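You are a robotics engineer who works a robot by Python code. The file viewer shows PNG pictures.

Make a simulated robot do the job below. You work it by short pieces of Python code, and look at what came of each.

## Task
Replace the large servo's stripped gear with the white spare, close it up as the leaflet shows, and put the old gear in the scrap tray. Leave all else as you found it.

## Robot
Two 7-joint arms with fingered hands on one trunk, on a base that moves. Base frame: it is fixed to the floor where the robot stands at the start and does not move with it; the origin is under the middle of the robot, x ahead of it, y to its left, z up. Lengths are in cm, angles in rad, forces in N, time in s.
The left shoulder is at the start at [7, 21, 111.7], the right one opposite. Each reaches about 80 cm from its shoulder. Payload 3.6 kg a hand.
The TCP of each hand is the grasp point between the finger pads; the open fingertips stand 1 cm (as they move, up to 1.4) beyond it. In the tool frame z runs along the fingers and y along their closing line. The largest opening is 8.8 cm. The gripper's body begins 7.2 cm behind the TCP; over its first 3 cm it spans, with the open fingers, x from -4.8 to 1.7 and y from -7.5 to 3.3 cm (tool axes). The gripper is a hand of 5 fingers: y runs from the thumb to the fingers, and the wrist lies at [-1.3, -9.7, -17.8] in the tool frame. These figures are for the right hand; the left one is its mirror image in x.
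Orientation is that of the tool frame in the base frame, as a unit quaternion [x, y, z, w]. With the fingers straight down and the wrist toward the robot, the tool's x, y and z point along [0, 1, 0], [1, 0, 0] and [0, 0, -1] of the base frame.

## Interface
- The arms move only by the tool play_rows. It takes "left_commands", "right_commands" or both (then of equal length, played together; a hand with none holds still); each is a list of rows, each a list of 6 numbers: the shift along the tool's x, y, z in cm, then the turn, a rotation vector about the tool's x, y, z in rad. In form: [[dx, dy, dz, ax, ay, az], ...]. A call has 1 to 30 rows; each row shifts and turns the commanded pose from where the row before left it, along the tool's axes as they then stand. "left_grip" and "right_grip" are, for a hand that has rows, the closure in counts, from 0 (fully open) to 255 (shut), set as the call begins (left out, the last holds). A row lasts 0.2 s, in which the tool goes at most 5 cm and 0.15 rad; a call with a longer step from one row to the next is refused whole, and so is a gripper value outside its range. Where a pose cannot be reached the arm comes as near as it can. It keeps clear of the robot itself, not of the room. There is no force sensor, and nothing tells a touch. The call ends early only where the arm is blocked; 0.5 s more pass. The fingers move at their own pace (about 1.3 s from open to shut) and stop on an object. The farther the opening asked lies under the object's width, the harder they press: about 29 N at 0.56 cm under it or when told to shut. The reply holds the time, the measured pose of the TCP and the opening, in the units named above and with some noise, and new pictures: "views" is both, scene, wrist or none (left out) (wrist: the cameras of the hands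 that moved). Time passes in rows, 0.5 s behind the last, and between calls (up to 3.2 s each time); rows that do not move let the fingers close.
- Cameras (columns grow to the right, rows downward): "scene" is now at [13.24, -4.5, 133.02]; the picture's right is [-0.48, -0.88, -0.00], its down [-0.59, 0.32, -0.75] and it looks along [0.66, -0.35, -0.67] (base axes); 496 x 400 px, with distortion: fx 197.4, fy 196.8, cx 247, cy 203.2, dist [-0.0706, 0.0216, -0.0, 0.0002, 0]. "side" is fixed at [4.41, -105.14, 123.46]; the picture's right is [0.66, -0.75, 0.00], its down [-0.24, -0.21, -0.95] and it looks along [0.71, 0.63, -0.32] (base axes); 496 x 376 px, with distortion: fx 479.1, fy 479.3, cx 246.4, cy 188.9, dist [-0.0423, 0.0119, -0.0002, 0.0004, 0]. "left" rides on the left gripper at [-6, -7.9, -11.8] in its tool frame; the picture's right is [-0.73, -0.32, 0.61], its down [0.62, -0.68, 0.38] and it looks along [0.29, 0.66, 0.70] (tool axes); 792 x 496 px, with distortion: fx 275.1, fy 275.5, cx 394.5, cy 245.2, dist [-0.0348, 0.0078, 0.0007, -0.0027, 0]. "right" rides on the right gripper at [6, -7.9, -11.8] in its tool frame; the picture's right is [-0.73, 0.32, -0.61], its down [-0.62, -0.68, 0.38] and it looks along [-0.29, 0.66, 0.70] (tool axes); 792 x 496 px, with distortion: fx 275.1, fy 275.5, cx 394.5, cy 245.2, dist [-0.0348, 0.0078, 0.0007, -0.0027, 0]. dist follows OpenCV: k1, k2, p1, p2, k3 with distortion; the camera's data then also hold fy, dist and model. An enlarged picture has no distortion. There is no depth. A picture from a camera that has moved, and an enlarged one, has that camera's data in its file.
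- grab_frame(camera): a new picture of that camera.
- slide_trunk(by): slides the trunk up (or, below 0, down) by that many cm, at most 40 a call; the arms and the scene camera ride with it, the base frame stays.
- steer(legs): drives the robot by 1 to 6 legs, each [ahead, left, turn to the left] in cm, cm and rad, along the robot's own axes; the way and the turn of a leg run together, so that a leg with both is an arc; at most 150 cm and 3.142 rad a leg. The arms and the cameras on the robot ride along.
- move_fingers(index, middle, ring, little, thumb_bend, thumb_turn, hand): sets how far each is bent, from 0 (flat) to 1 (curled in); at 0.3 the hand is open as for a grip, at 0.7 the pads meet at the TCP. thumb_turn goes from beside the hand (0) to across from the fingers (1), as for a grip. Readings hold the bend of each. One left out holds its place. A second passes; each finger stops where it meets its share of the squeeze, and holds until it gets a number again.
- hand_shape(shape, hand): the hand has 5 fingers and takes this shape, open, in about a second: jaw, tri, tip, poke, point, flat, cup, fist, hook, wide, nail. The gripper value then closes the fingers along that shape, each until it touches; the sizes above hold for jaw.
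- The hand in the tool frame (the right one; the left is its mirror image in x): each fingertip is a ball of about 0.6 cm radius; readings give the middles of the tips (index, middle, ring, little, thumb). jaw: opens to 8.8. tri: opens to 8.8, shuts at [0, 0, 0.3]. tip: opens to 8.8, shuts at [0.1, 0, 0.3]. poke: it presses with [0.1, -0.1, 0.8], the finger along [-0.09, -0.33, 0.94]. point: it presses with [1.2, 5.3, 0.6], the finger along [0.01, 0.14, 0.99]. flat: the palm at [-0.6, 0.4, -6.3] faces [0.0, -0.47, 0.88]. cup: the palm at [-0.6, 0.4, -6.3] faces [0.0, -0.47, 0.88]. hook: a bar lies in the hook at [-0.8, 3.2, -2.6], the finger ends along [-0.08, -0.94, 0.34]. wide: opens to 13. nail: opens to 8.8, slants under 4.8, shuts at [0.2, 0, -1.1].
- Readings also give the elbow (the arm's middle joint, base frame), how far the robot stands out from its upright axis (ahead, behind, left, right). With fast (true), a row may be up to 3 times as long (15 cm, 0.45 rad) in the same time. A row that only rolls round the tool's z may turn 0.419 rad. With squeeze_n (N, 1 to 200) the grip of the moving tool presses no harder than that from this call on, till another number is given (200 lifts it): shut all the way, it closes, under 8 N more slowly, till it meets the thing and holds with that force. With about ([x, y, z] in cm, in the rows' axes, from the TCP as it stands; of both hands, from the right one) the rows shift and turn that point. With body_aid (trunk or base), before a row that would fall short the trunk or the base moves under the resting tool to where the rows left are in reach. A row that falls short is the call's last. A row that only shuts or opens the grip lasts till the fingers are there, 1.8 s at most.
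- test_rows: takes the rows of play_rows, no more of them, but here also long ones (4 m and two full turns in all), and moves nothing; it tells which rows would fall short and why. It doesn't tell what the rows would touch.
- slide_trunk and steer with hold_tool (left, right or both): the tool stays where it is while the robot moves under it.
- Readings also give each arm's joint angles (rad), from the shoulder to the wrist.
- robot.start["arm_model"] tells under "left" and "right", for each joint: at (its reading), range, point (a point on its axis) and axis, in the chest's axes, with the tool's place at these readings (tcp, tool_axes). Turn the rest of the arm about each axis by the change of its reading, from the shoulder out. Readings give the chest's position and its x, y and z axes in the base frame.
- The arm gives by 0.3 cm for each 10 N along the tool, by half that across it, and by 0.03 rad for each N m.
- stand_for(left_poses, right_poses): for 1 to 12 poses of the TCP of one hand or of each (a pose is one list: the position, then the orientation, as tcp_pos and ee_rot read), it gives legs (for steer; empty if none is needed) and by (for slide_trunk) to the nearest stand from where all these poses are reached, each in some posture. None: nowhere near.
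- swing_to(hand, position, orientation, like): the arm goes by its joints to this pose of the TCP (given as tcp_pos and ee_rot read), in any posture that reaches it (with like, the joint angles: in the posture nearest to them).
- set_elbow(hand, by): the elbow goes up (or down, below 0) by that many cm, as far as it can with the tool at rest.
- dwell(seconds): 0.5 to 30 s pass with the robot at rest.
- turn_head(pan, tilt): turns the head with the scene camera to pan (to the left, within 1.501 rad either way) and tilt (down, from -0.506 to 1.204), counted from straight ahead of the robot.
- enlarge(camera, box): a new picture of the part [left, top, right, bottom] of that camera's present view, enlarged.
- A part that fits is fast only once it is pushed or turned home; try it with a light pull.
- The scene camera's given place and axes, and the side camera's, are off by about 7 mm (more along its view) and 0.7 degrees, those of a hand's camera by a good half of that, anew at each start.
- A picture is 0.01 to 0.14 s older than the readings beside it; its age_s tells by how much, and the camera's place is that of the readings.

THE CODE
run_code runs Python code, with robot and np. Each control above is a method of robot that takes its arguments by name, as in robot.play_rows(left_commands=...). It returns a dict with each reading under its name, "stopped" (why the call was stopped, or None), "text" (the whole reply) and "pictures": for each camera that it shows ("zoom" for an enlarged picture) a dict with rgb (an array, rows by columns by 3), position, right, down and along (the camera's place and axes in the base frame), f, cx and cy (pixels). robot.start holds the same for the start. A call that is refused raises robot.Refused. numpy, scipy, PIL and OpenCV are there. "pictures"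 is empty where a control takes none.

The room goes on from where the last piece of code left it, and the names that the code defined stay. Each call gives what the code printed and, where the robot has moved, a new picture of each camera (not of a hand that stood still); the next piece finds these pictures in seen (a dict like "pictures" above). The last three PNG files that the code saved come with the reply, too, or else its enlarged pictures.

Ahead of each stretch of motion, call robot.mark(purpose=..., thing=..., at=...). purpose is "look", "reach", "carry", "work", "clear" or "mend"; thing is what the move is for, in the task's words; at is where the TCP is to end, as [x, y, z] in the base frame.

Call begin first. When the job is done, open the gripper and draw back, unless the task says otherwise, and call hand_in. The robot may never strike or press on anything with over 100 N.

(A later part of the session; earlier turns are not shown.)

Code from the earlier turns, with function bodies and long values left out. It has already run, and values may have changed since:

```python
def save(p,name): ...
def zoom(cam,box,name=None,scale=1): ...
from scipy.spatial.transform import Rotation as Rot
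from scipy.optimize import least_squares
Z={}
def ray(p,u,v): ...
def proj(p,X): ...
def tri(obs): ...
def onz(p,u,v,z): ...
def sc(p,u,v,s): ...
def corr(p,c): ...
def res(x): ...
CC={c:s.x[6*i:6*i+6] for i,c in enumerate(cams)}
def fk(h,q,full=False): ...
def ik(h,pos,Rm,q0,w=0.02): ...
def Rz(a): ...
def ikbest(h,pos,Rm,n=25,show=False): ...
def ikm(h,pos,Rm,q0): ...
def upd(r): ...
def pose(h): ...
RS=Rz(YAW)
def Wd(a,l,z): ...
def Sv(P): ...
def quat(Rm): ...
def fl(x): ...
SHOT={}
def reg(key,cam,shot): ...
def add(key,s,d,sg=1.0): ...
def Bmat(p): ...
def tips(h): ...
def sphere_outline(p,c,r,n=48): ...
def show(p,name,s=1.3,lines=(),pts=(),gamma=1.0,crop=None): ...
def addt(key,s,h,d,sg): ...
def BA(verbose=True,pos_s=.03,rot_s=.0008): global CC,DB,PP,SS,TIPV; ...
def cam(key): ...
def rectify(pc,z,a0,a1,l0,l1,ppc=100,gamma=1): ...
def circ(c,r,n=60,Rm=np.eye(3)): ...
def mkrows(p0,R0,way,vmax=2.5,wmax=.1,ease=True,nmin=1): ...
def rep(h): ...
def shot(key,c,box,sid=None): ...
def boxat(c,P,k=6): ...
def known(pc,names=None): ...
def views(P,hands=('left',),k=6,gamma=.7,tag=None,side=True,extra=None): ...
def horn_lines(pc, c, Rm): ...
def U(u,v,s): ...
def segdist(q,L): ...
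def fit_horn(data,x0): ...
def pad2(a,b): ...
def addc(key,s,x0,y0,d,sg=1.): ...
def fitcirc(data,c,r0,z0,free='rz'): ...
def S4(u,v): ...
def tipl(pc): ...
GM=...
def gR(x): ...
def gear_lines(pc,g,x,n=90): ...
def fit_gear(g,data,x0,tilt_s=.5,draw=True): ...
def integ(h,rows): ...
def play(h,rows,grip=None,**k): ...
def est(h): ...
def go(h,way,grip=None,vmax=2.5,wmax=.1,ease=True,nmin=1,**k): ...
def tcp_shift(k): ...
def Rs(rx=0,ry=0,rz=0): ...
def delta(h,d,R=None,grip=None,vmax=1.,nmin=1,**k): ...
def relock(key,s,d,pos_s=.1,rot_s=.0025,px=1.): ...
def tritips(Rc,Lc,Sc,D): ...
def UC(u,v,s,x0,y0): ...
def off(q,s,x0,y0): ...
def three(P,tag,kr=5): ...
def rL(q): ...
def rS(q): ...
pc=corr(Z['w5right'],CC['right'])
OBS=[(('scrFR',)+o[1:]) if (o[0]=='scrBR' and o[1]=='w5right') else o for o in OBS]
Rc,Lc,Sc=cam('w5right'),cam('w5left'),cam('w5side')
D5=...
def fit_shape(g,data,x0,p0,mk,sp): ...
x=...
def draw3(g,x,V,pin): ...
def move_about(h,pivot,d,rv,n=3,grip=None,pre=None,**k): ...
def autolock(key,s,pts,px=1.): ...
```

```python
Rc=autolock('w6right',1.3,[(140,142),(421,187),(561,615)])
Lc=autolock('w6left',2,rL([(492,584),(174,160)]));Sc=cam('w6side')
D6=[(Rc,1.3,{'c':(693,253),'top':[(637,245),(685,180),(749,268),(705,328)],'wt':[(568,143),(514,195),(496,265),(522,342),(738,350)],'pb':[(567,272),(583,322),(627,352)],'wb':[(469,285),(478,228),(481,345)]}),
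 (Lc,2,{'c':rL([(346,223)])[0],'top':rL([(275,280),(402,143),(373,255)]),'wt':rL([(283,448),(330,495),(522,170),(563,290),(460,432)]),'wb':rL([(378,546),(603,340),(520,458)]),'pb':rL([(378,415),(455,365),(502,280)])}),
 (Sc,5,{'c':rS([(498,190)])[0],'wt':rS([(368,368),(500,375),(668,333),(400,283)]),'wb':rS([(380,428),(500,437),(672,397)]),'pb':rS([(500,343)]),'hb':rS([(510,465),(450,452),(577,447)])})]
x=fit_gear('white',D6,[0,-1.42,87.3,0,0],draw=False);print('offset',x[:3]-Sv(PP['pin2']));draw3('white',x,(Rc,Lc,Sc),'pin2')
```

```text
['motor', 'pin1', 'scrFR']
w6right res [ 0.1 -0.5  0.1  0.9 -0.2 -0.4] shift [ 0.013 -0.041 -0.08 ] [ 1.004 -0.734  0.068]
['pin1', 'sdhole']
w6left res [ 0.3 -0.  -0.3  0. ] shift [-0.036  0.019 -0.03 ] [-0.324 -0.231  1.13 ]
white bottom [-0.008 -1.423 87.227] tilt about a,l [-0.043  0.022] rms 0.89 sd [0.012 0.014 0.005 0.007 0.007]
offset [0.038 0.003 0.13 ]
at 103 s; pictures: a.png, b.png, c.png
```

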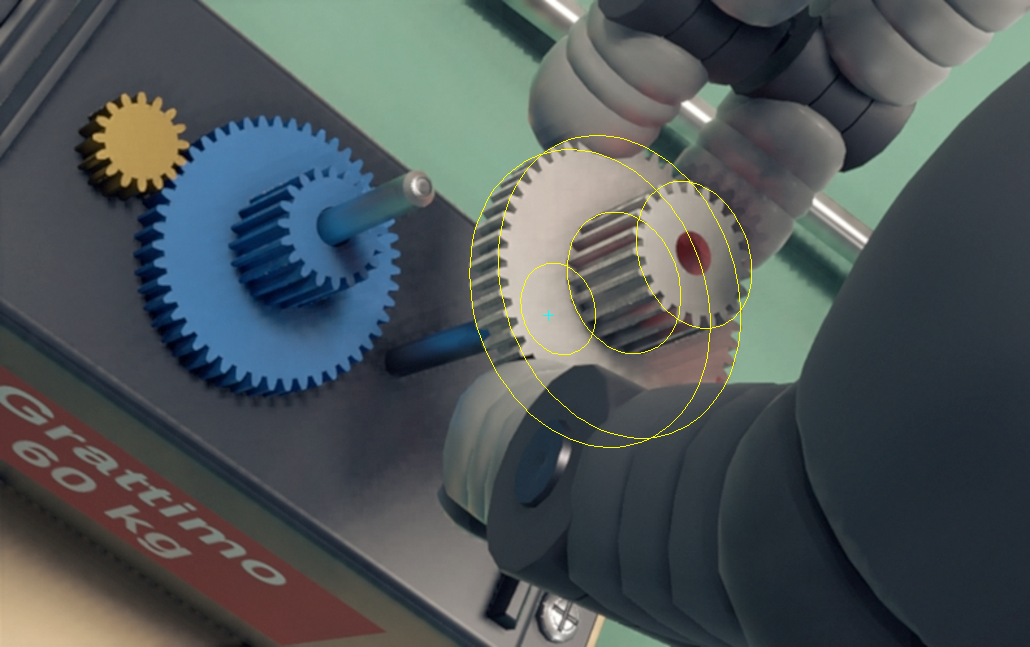

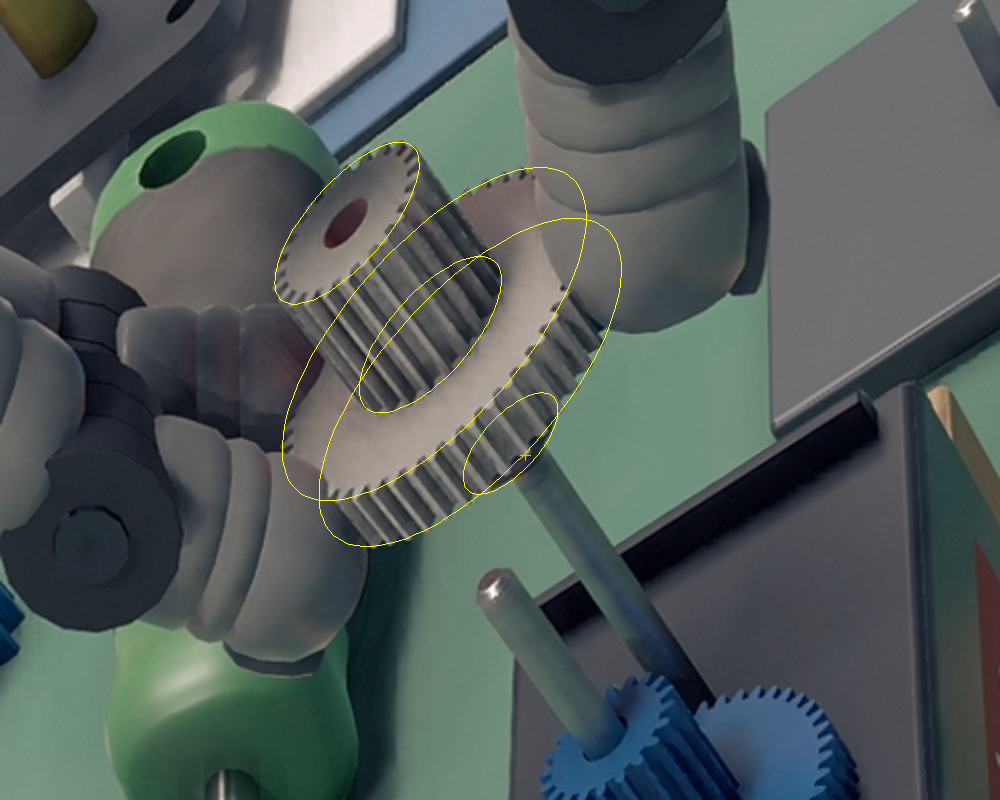

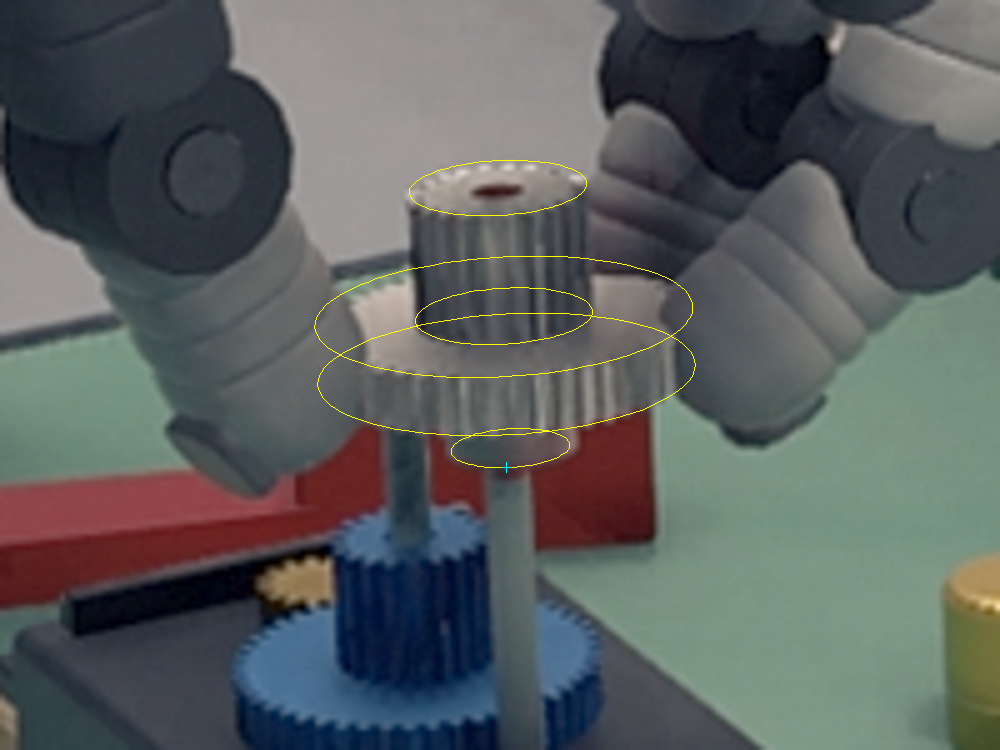

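```python
import inspect
print(list(Z.keys()))
print(GM)
print({k:np.round(Sv(v),2).tolist() if len(v)==3 else v for k,v in PP.items()})
```

```text
['L0', 'R0', 'S0', 'C0', 'R1', 'L1', 'S1', 'Ssp', 'Rsp', 'R2', 'R2b', 'R2c', 'Sfull', 'Lfull', 'L3', 'R3', 'C3', 'L3b', 'R3b', 'L3c', 'Sf', 'Cf', 'Lf1', 'Lf2', 'Rf1', 'Rf2', 'Sh', 'Rh', 'L4', 'R4', 'S4', 'R4b', 'L4b', 'Sf2', 'hgleft', 'hgright', 'hgside', 'Sref', 'h1left', 'h1right', 'h1side', 'h2r', 'h2s', 'R5', 'L5', 'L5b', 'R5b', 'S5', 'cgright', 'cgleft', 'cgside', 'Scl', 'c1right', 'c1left', 'c1side', 'c2right', 'c2left', 'c2side', 'covhold', 'c3right', 'c3scene', 'c3side', 'C6', 'L6', 'R6', 'L6b', 'S6', 'o0right', 'o0left', 'o0side', 'o1right', 'o1left', 'o1side', 'o2right', 'o2left', 'o2side', 'o3right', 'o3left', 'o3side', 'R7', 'R8', 'L8', 'b0right', 'b0left', 'b0side', 'b1right', 'b1left', 'b1side', 'b2right', 'b2left', 'b2side', 'b3right', 'b3left', 'b3side', 'b4right', 'b4left', 'b4side', 'b5right', 'b5left', 'b5side', 'b6right', 'b6left', 'b6side', 'F1s', 'F1c', 'F2s', 'F2c', 'F2l', 'n0right', 'n0left', 'n0side', 'n1right', 'n1left', 'n1side', 'n2right', 'n2left', 'n2side', 'n3right', 'n3left', 'n3side', 'n4right', 'n4left', 'n4side', 'n5right', 'n5left', 'n5side', 'n5s6', 'n5l6', 'n6right', 'n6left', 'n6side', 't0right', 't0scene', 't0side', 'C9', 'L9', 'S9', 't1', 'w0right', 'w0side', 'w1right', 'w1left', 'w1side', 'w2right', 'w2left', 'w2side', 'w3side', 'w4side', 'w5right', 'w5left', 'w5side', 'w6right', 'w6left', 'w6side']
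{'out': {'wb': (1.15, 0), 'wt': (1.15, 0.67), 'ct': (0.6, 0.95), 'top': (0.33, 2.15)}, 'brass': {'wb': (1.2, 0), 'wt': (1.2, 0.4), 'pb': (0.65, 0.4), 'top': (0.65, 1.23)}, 'white': {'hb': (np.float64(0.3915092438003501), 0), 'wb': (np.float64(1.242880992805611), np.float64(0.5238519961461008)), 'wt': (np.float64(1.242880992805611), np.float64(0.9299187707825529)), 'pb': (np.float64(0.5828851032210681), np.float64(0.9299187707825529)), 'top': (np.float64(0.5828851032210681), np.float64(1.8275760972789863))}}
{'cov_FL': [-1.82, 3.23, 87.93], 'cov_BL': [1.72, 3.23, 87.95], 'cov_FR': [-1.83, -3.93, 87.94], 'cov_BR': [1.72, -3.93, 87.95], 'hole1': [-0.04, -3.65, 89.22], 'hole2': [-0.04, -4.36, 89.21], 'brd_FL': [-3.55, 6.11, 81.0], 'brd_BL': [3.41, 6.16, 81.01], 'brd_FR': [-3.47, -6.84, 81.01], 'brd_BR': [3.46, -6.8, 81.01], 'brd_FRb': [-3.44, -6.73, 79.95], 'scrFR': [-0.81, -4.55, 84.09], 'scrBR': [0.79, -4.54, 84.1], 'scrFL': [-0.87, 3.89, 84.09], 'claw_c': [12.32, 9.39, 80.06], 'leaf_c': [23.01, -6.53, 80.32], 'redhole': [-0.43, 15.78, 80.44], 'grn': [35.21, 2.63, 81.0], 'brass': [8.0, 7.93, 81.19], 'spare': [-0.97, -14.86, 82.23], 'mat_c': [-10.24, 19.46, 79.82], 'scrBL': [0.75, 3.9, 84.09], 'pad_FL': [-3.75, -12.11, 80.35], 'pad_BL': [1.75, -12.09, 80.36], 'pad_BR': [1.79, -17.63, 80.36], 'pad_FR': [-3.71, -17.64, 80.36], 'bluepin': [17.88, -20.2, 81.53], 'bluehole': [14.73, -18.71, 81.19], 'sdhole': [8.15, -19.31, 83.13], 'white_c': [7.46, -25.72, 80.08], 'shaft': [-0.06, -1.41, 88.72], 'seamFL': [-1.82, 3.22, 84.64], 'seamFR': [-1.81, -3.85, 84.68], 'seamBR': [1.68, -3.95, 84.77], 'pin1': [-0.05, 0.28, 87.39], 'motor': [-0.07, 1.89, 85.12], 'shaft2': [-0.02, -1.43, 88.69], 'pin2': [-0.05, -1.43, 87.1]}
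at 103 s; pictures: none, as the robot has not moved
```

```python
for h in ('right','left'): rep(h)
V=three(PP['pin2']+[0,0,.8],'w7')
draw3('white',x,(V['right'],V['left'],V['side']),'pin2')
print(Sv(est('right')[0]), Sv(pose('right')[0]))
```

```text
right t 103.3 tcp [ 0.083 -1.398 88.42 ] rot [-0.051 -0.001  0.003] w 1.48 q [1.813, 0.452, -2.026, 1.943, 0.953, -1.208, 1.679]
   tips [[0.78, 1.32, 0.39], [-0.82, 1.4, 0.42], [-2.03, -0.39, -5.26], [-3.12, -0.49, -5.79], [0.13, -1.6, 0.29]] [0.62, 0.63, 1.0, 1.0, 0.62, 1.0]
   tipsS [[1.4, -0.64, 87.99], [1.49, -2.23, 88.04], [-1.52, -1.29, 88.12]]
left t 103.3 tcp [ 1.55 16.22 85.97] rot [-0.     0.003 -1.074] w 0.83 q [1.756, 0.763, -2.075, 1.717, 1.85, -0.552, -0.304]
   tips [[-0.66, 0.95, 0.37], [0.63, 0.97, 0.27], [2.12, -0.43, -5.41], [3.05, -0.46, -5.9], [0.01, -1.07, 0.16]] [0.66, 0.67, 1.0, 1.0, 0.66, 1.0]
   tipsS [[1.42, 15.07, 85.6], [2.57, 15.67, 85.7], [1.05, 17.17, 85.81]]
[ 0.099 -1.289 88.504] [ 0.083 -1.398 88.42 ]
at 103 s; pictures: a.png, b.png, c.png
```

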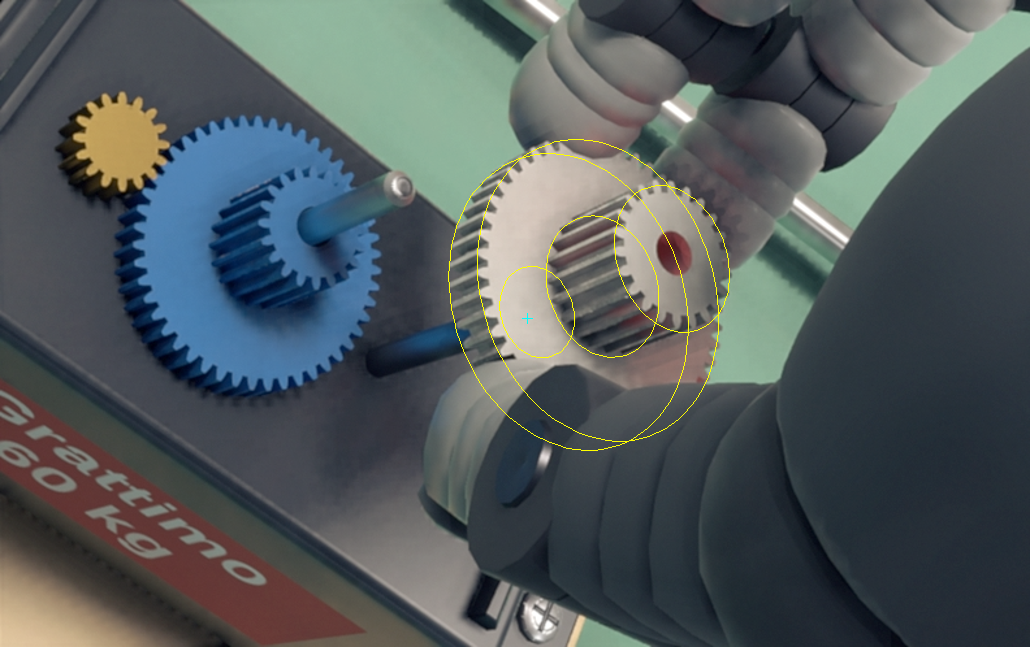

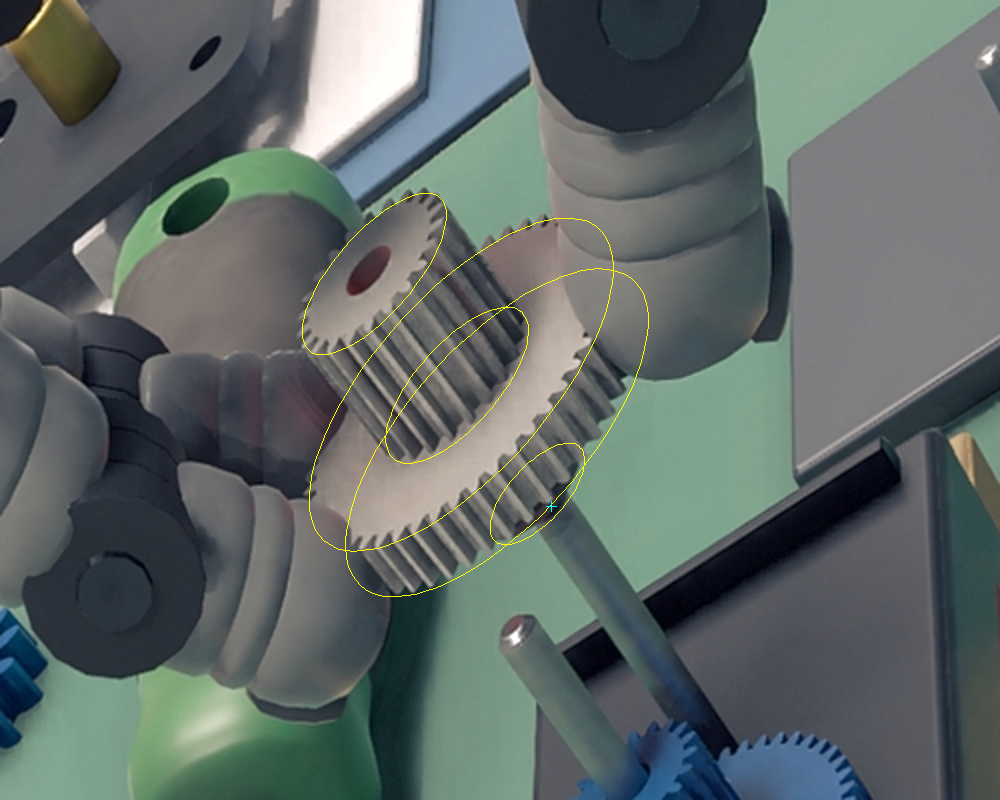

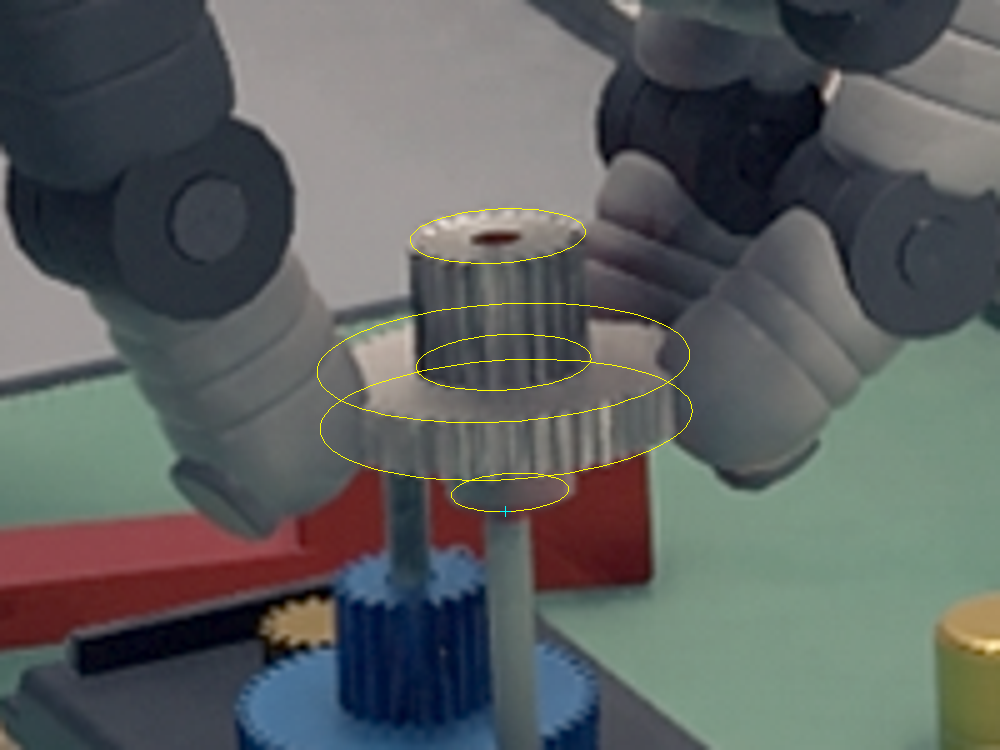

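```python
robot.mark(purpose='carry',thing='white spare gear',at=fl(Wd(0.05,-1.42,86.3)))
r=move_about('right',Wd(*x[:3]),(-.035,0,-.05),(.032,-.016,0),n=2)
r=delta('right',(0,0,-.5),vmax=.25)
V=three(PP['pin2']+[0,0,.4],'w8')
```

```text
right t 104.0 tcp [ 0.063 -1.362 88.42 ] rot [-0.018 -0.011 -0.   ] w 1.56 q [1.805, 0.471, -2.023, 1.958, 0.929, -1.19, 1.7]
   tips [[0.78, 1.32, 0.39], [-0.82, 1.4, 0.42], [-2.03, -0.39, -5.26], [-3.12, -0.49, -5.79], [-0.01, -1.7, 0.14]] [0.63, 0.63, 1.0, 1.0, 0.61, 1.0]
   tipsS [[1.39, -0.59, 88.03], [1.47, -2.19, 88.03], [-1.64, -1.37, 88.26]]
   meas-cmd [ 0.112 -0.015 -0.103 -0.001  0.002  0.001] mean [ 0.101  0.003 -0.079 -0.003  0.001  0.003]
right t 105.0 tcp [ 0.051 -1.282 87.82 ] rot [-0.018 -0.011  0.001] w 1.57 q [1.794, 0.473, -2.026, 1.96, 0.913, -1.189, 1.707]
   tips [[0.78, 1.32, 0.39], [-0.82, 1.4, 0.42], [-2.03, -0.39, -5.26], [-3.12, -0.49, -5.79], [-0.06, -1.61, 0.18]] [0.63, 0.63, 1.0, 1.0, 0.61, 1.0]
   tipsS [[1.37, -0.51, 87.43], [1.46, -2.11, 87.43], [-1.56, -1.35, 87.62]]
   meas-cmd [ 0.099  0.063 -0.203 -0.001  0.002  0.002] mean [ 0.093  0.02  -0.11  -0.003  0.001  0.003]
at 105 s; pictures: scene, right, side, a.png, b.png, c.png
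```

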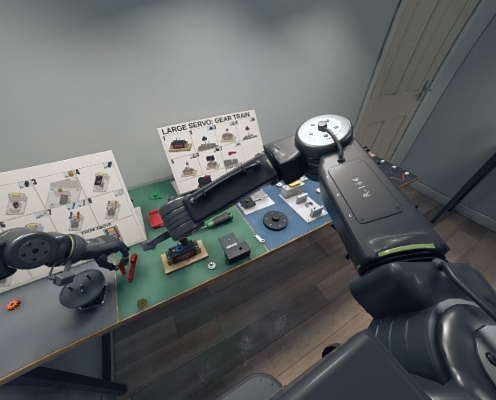

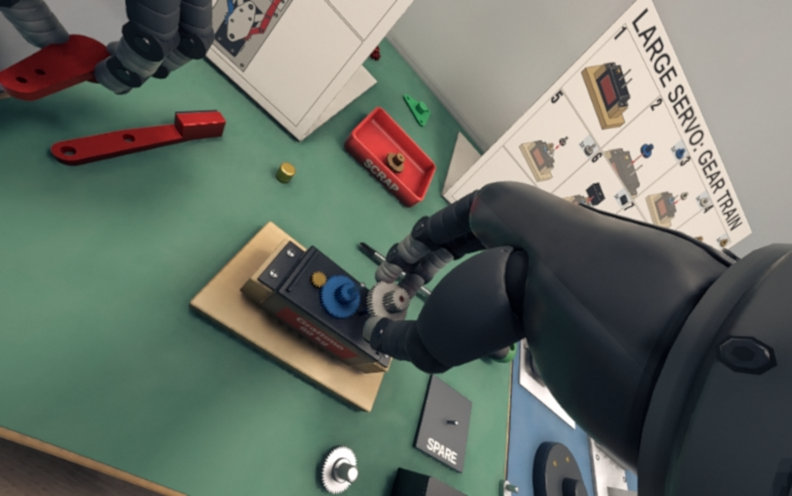

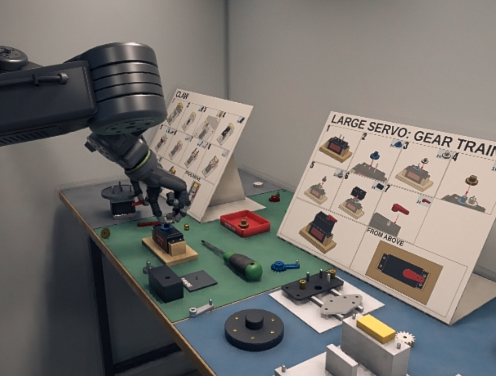

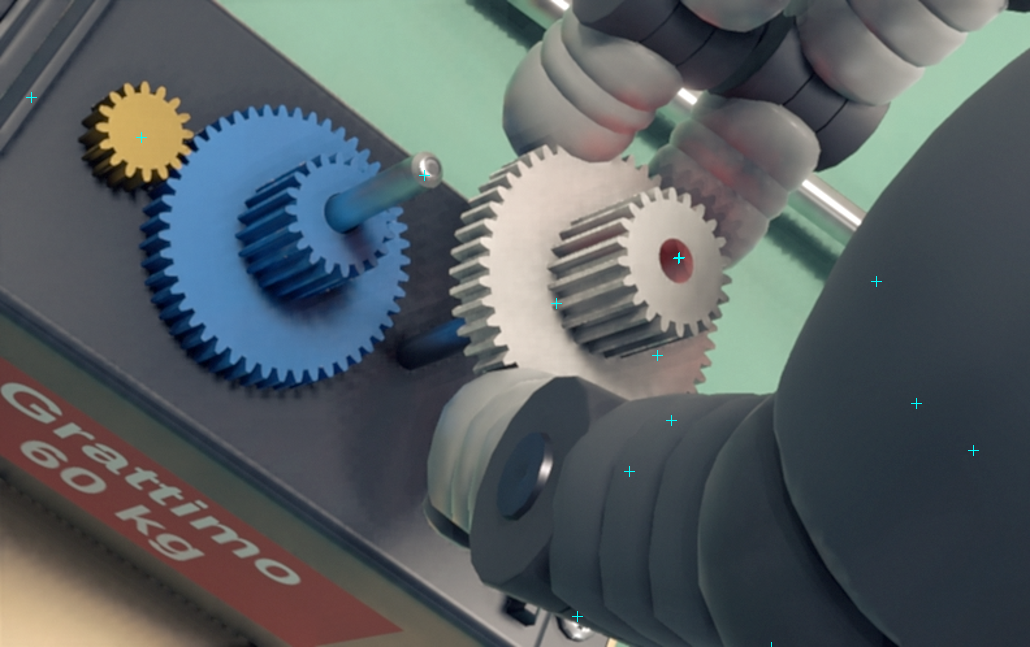

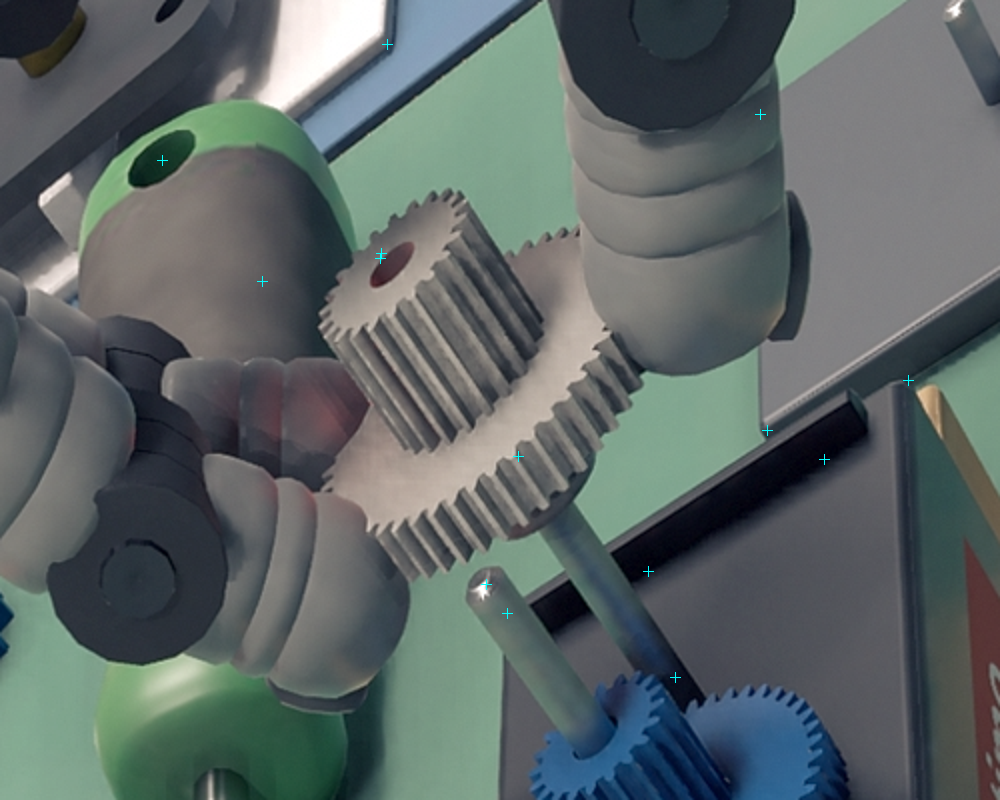

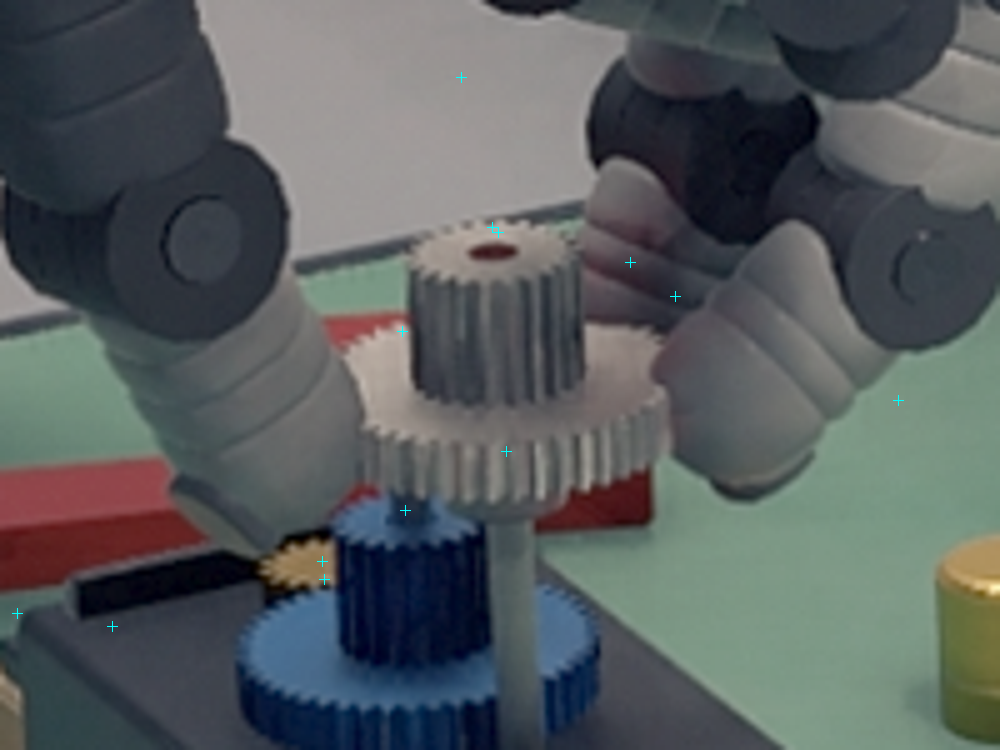

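```python
r=delta('right',(0,-.02,-1.4),vmax=.35)
V=three(PP['pin2']+[0,0,-.6],'w9')
```

```text
right t 106.6 tcp [ 0.011 -1.21  86.6  ] rot [-0.018 -0.011  0.001] w 1.55 q [1.763, 0.466, -2.035, 1.944, 0.881, -1.18, 1.717]
   tips [[0.78, 1.32, 0.39], [-0.82, 1.4, 0.42], [-2.03, -0.39, -5.26], [-3.12, -0.49, -5.79], [-0.01, -1.67, 0.17]] [0.63, 0.63, 1.0, 1.0, 0.61, 1.0]
   tipsS [[1.33, -0.44, 86.21], [1.42, -2.04, 86.21], [-1.66, -1.23, 86.41]]
   meas-cmd [ 0.057  0.151 -0.022 -0.001  0.002  0.002] mean [ 0.09   0.044 -0.118 -0.002  0.001  0.003]
at 107 s; pictures: scene, right, side, a.png, b.png, c.png
```

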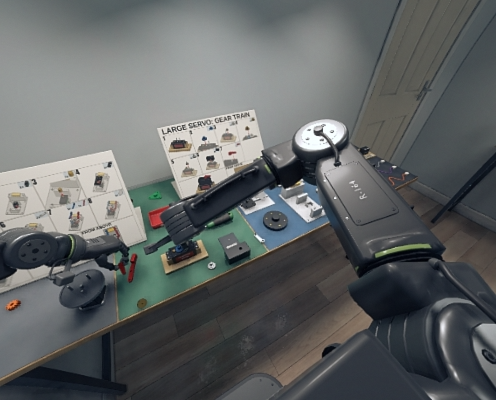

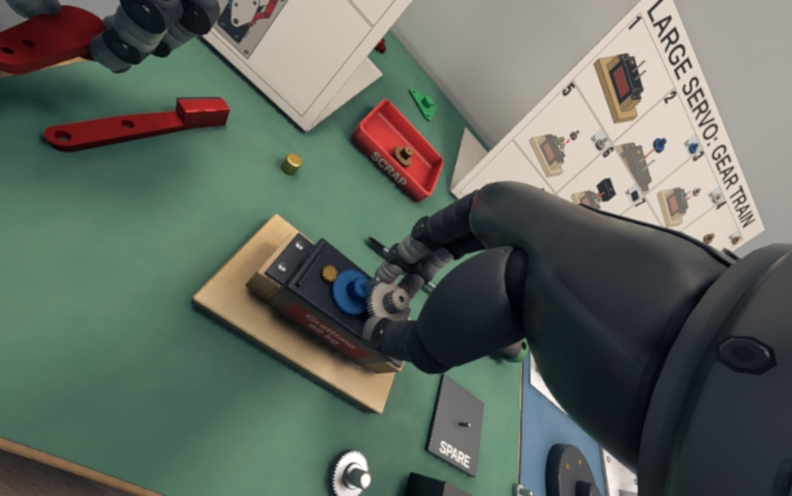

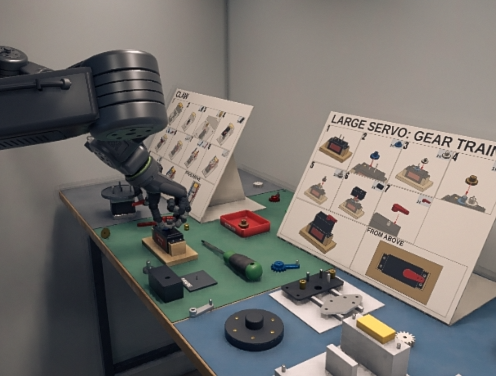

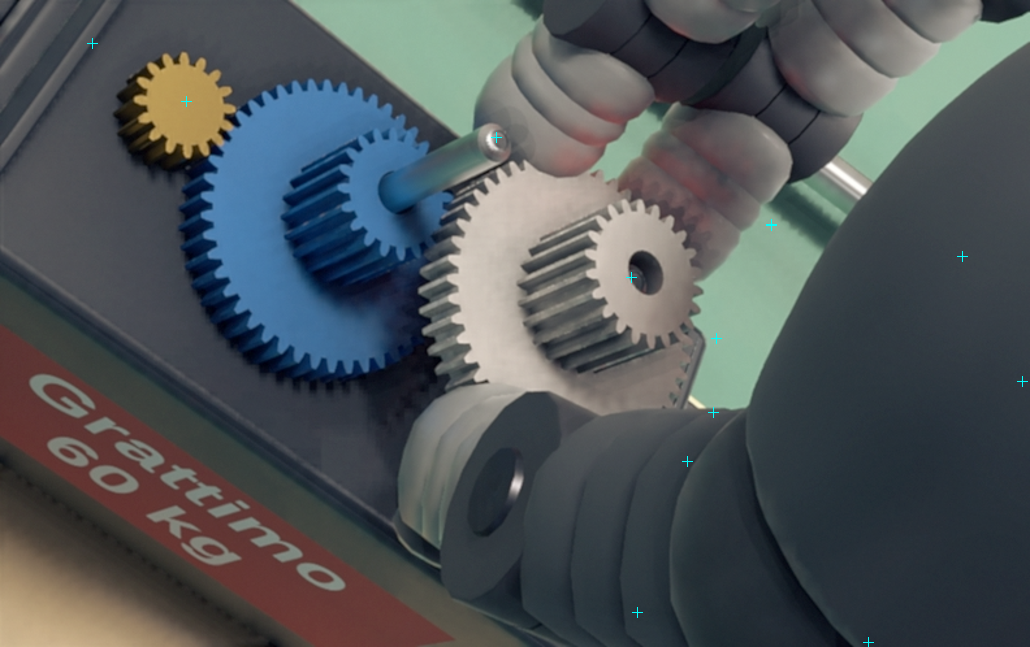

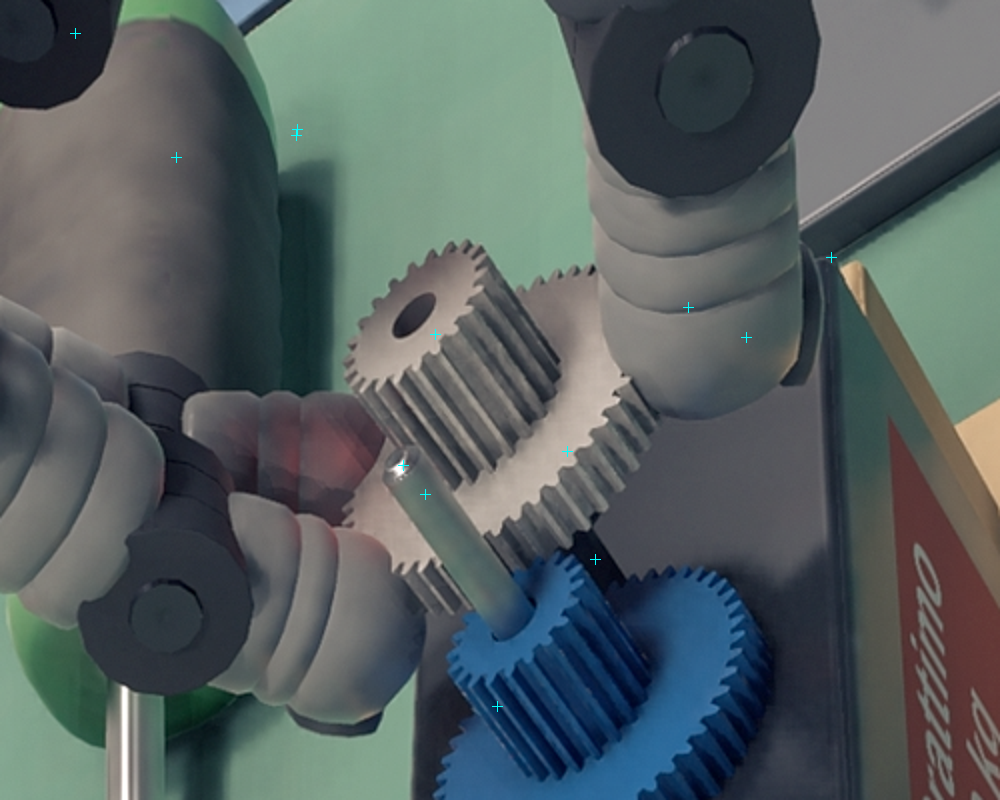

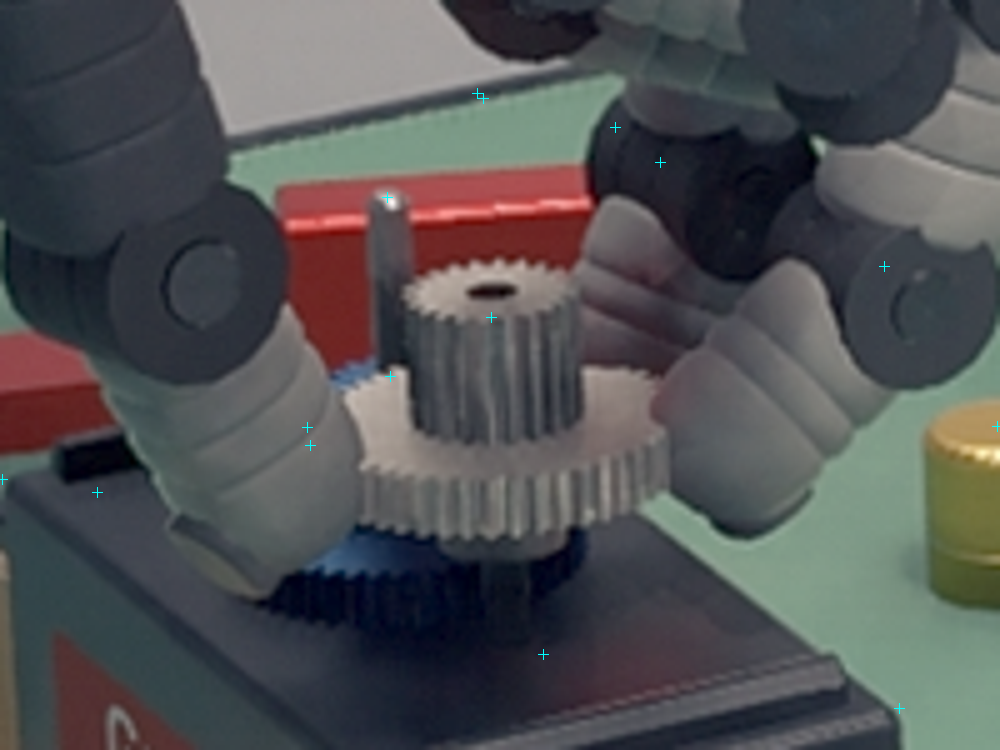

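```python
r=delta('right',(0,-.04,-.42),vmax=.25)
robot.mark(purpose='clear',thing='white spare gear',at=fl(Wd(0,-1.3,86.2)))
r=play('right',[[0]*6]*2,grip=160)
V=three(PP['pin2']+[0,0,-.6],'w10')
draw3('white',np.array([-.046,-1.426,84.72,0,0]),(V['right'],V['left'],V['side']),'pin2')
```

```text
right t 107.5 tcp [ 0.138 -1.372 86.05 ] rot [-0.018 -0.011  0.001] w 1.56 q [1.751, 0.466, -2.039, 1.937, 0.869, -1.176, 1.721]
   tips [[0.78, 1.32, 0.39], [-0.85, 1.29, 0.43], [-2.03, -0.39, -5.26], [-3.12, -0.49, -5.79], [-0.01, -1.67, 0.17]] [0.63, 0.63, 1.0, 1.0, 0.61, 1.0]
   tipsS [[1.46, -0.6, 85.66], [1.43, -2.23, 85.65], [-1.53, -1.39, 85.86]]
   meas-cmd [ 0.184  0.028 -0.152 -0.001  0.002  0.002] mean [ 0.099  0.054 -0.139 -0.002  0.001  0.003]
right t 109.4 tcp [ 0.137 -1.404 86.06 ] rot [-0.018 -0.011  0.001] w 3.14 q [1.752, 0.466, -2.039, 1.939, 0.869, -1.176, 1.721]
   tips [[0.81, 2.3, 0.44], [-0.76, 2.09, 0.4], [-2.1, -0.57, -4.68], [-3.0, -0.66, -5.22], [-0.03, -2.24, 0.31]] [0.54, 0.55, 0.95, 0.97, 0.56, 1.0]
   tipsS [[2.44, -0.6, 85.63], [2.23, -2.17, 85.7], [-2.1, -1.44, 85.73]]
   meas-cmd [ 0.183 -0.003 -0.142 -0.001  0.002  0.002] mean [ 0.113  0.043 -0.134 -0.001  0.001  0.003]
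at 109 s; pictures: scene, right, side, a.png, b.png, c.png
```

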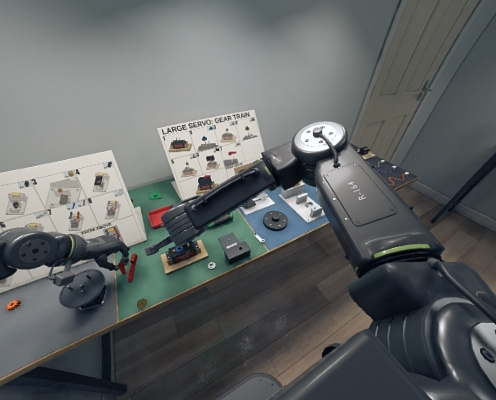

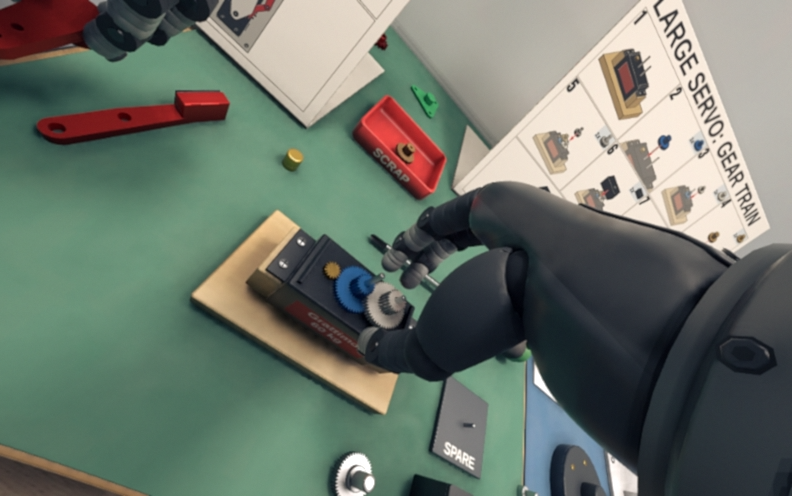

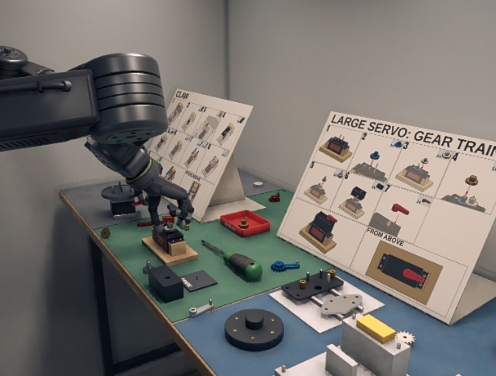

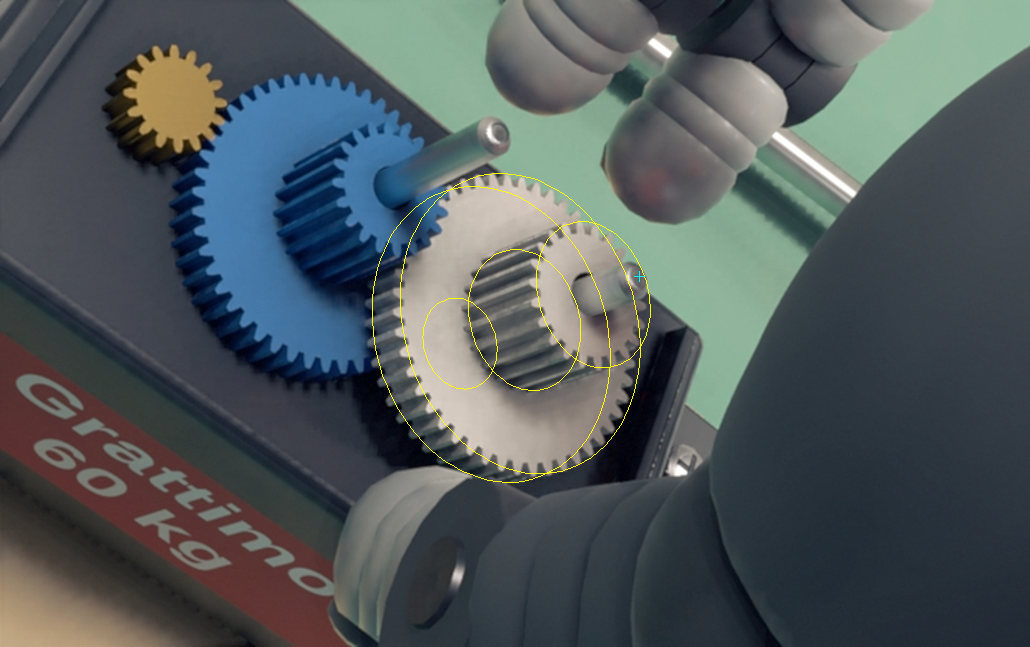

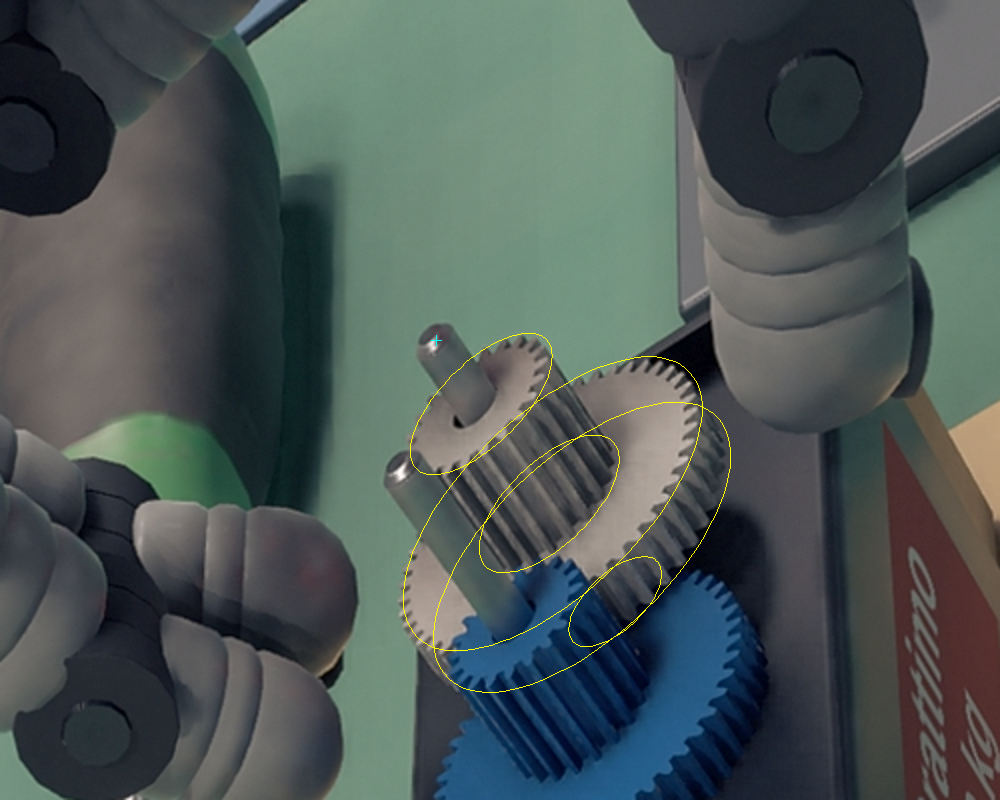

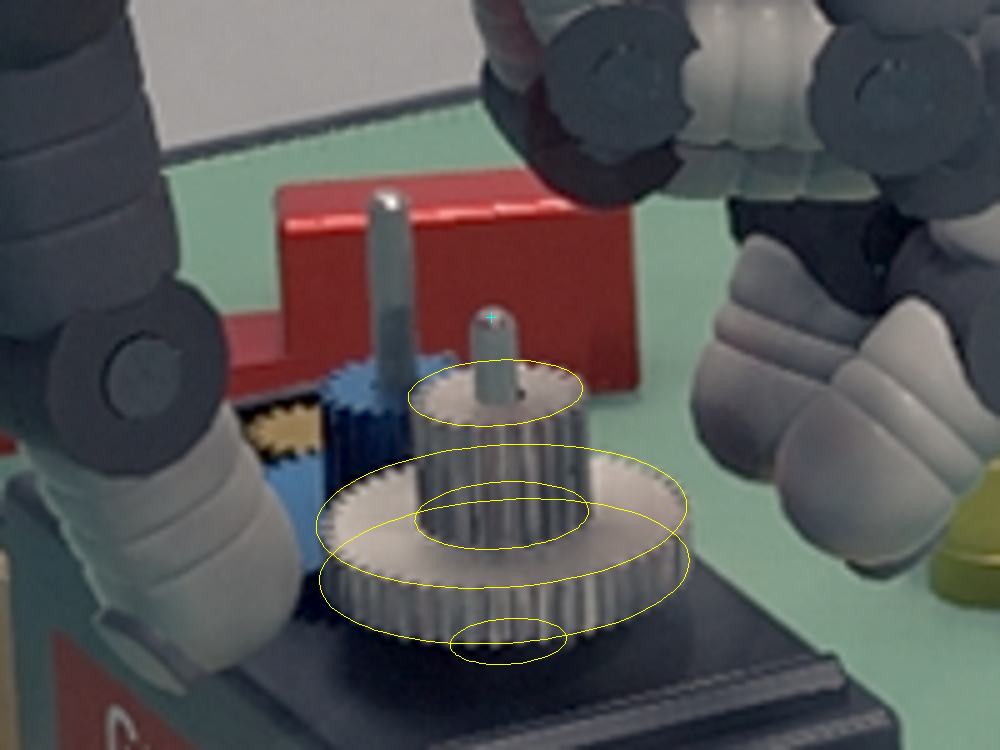

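```python
Pb=Wd(-8.7,13.5,80.9)
for c,n,s in (('side','a.png',6),('scene','b.png',6),('left','c.png',3)):
    pc=shot('B0'+c,c,boxat(c,Pb,6));u,v=proj(pc,Pb);print(c,u,v,pc['rgb'].shape, Sv(pc['position']))
    w=80 if c!='left' else 160
    x0,y0=int(max(0,u-w)),int(max(0,v-w*.75));print('crop',x0,y0)
    show(pc,n,s,gamma=.6,crop=(x0,y0,x0+2*w,y0+1.5*w))
```

```text
side 250.21658226040051 187.91706273728303 (375, 496, 3) [-35.09  -84.923 123.713]
crop 170 127
scene 251.41541436720024 192.8232357063942 (394, 496, 3) [-38.69   -0.814 132.742]
crop 171 132
left 389.7865087369162 247.71322175422137 (498, 792, 3) [-8.027 19.78  98.088]
crop 229 127
at 109 s; pictures: a.png, b.png, c.png
```

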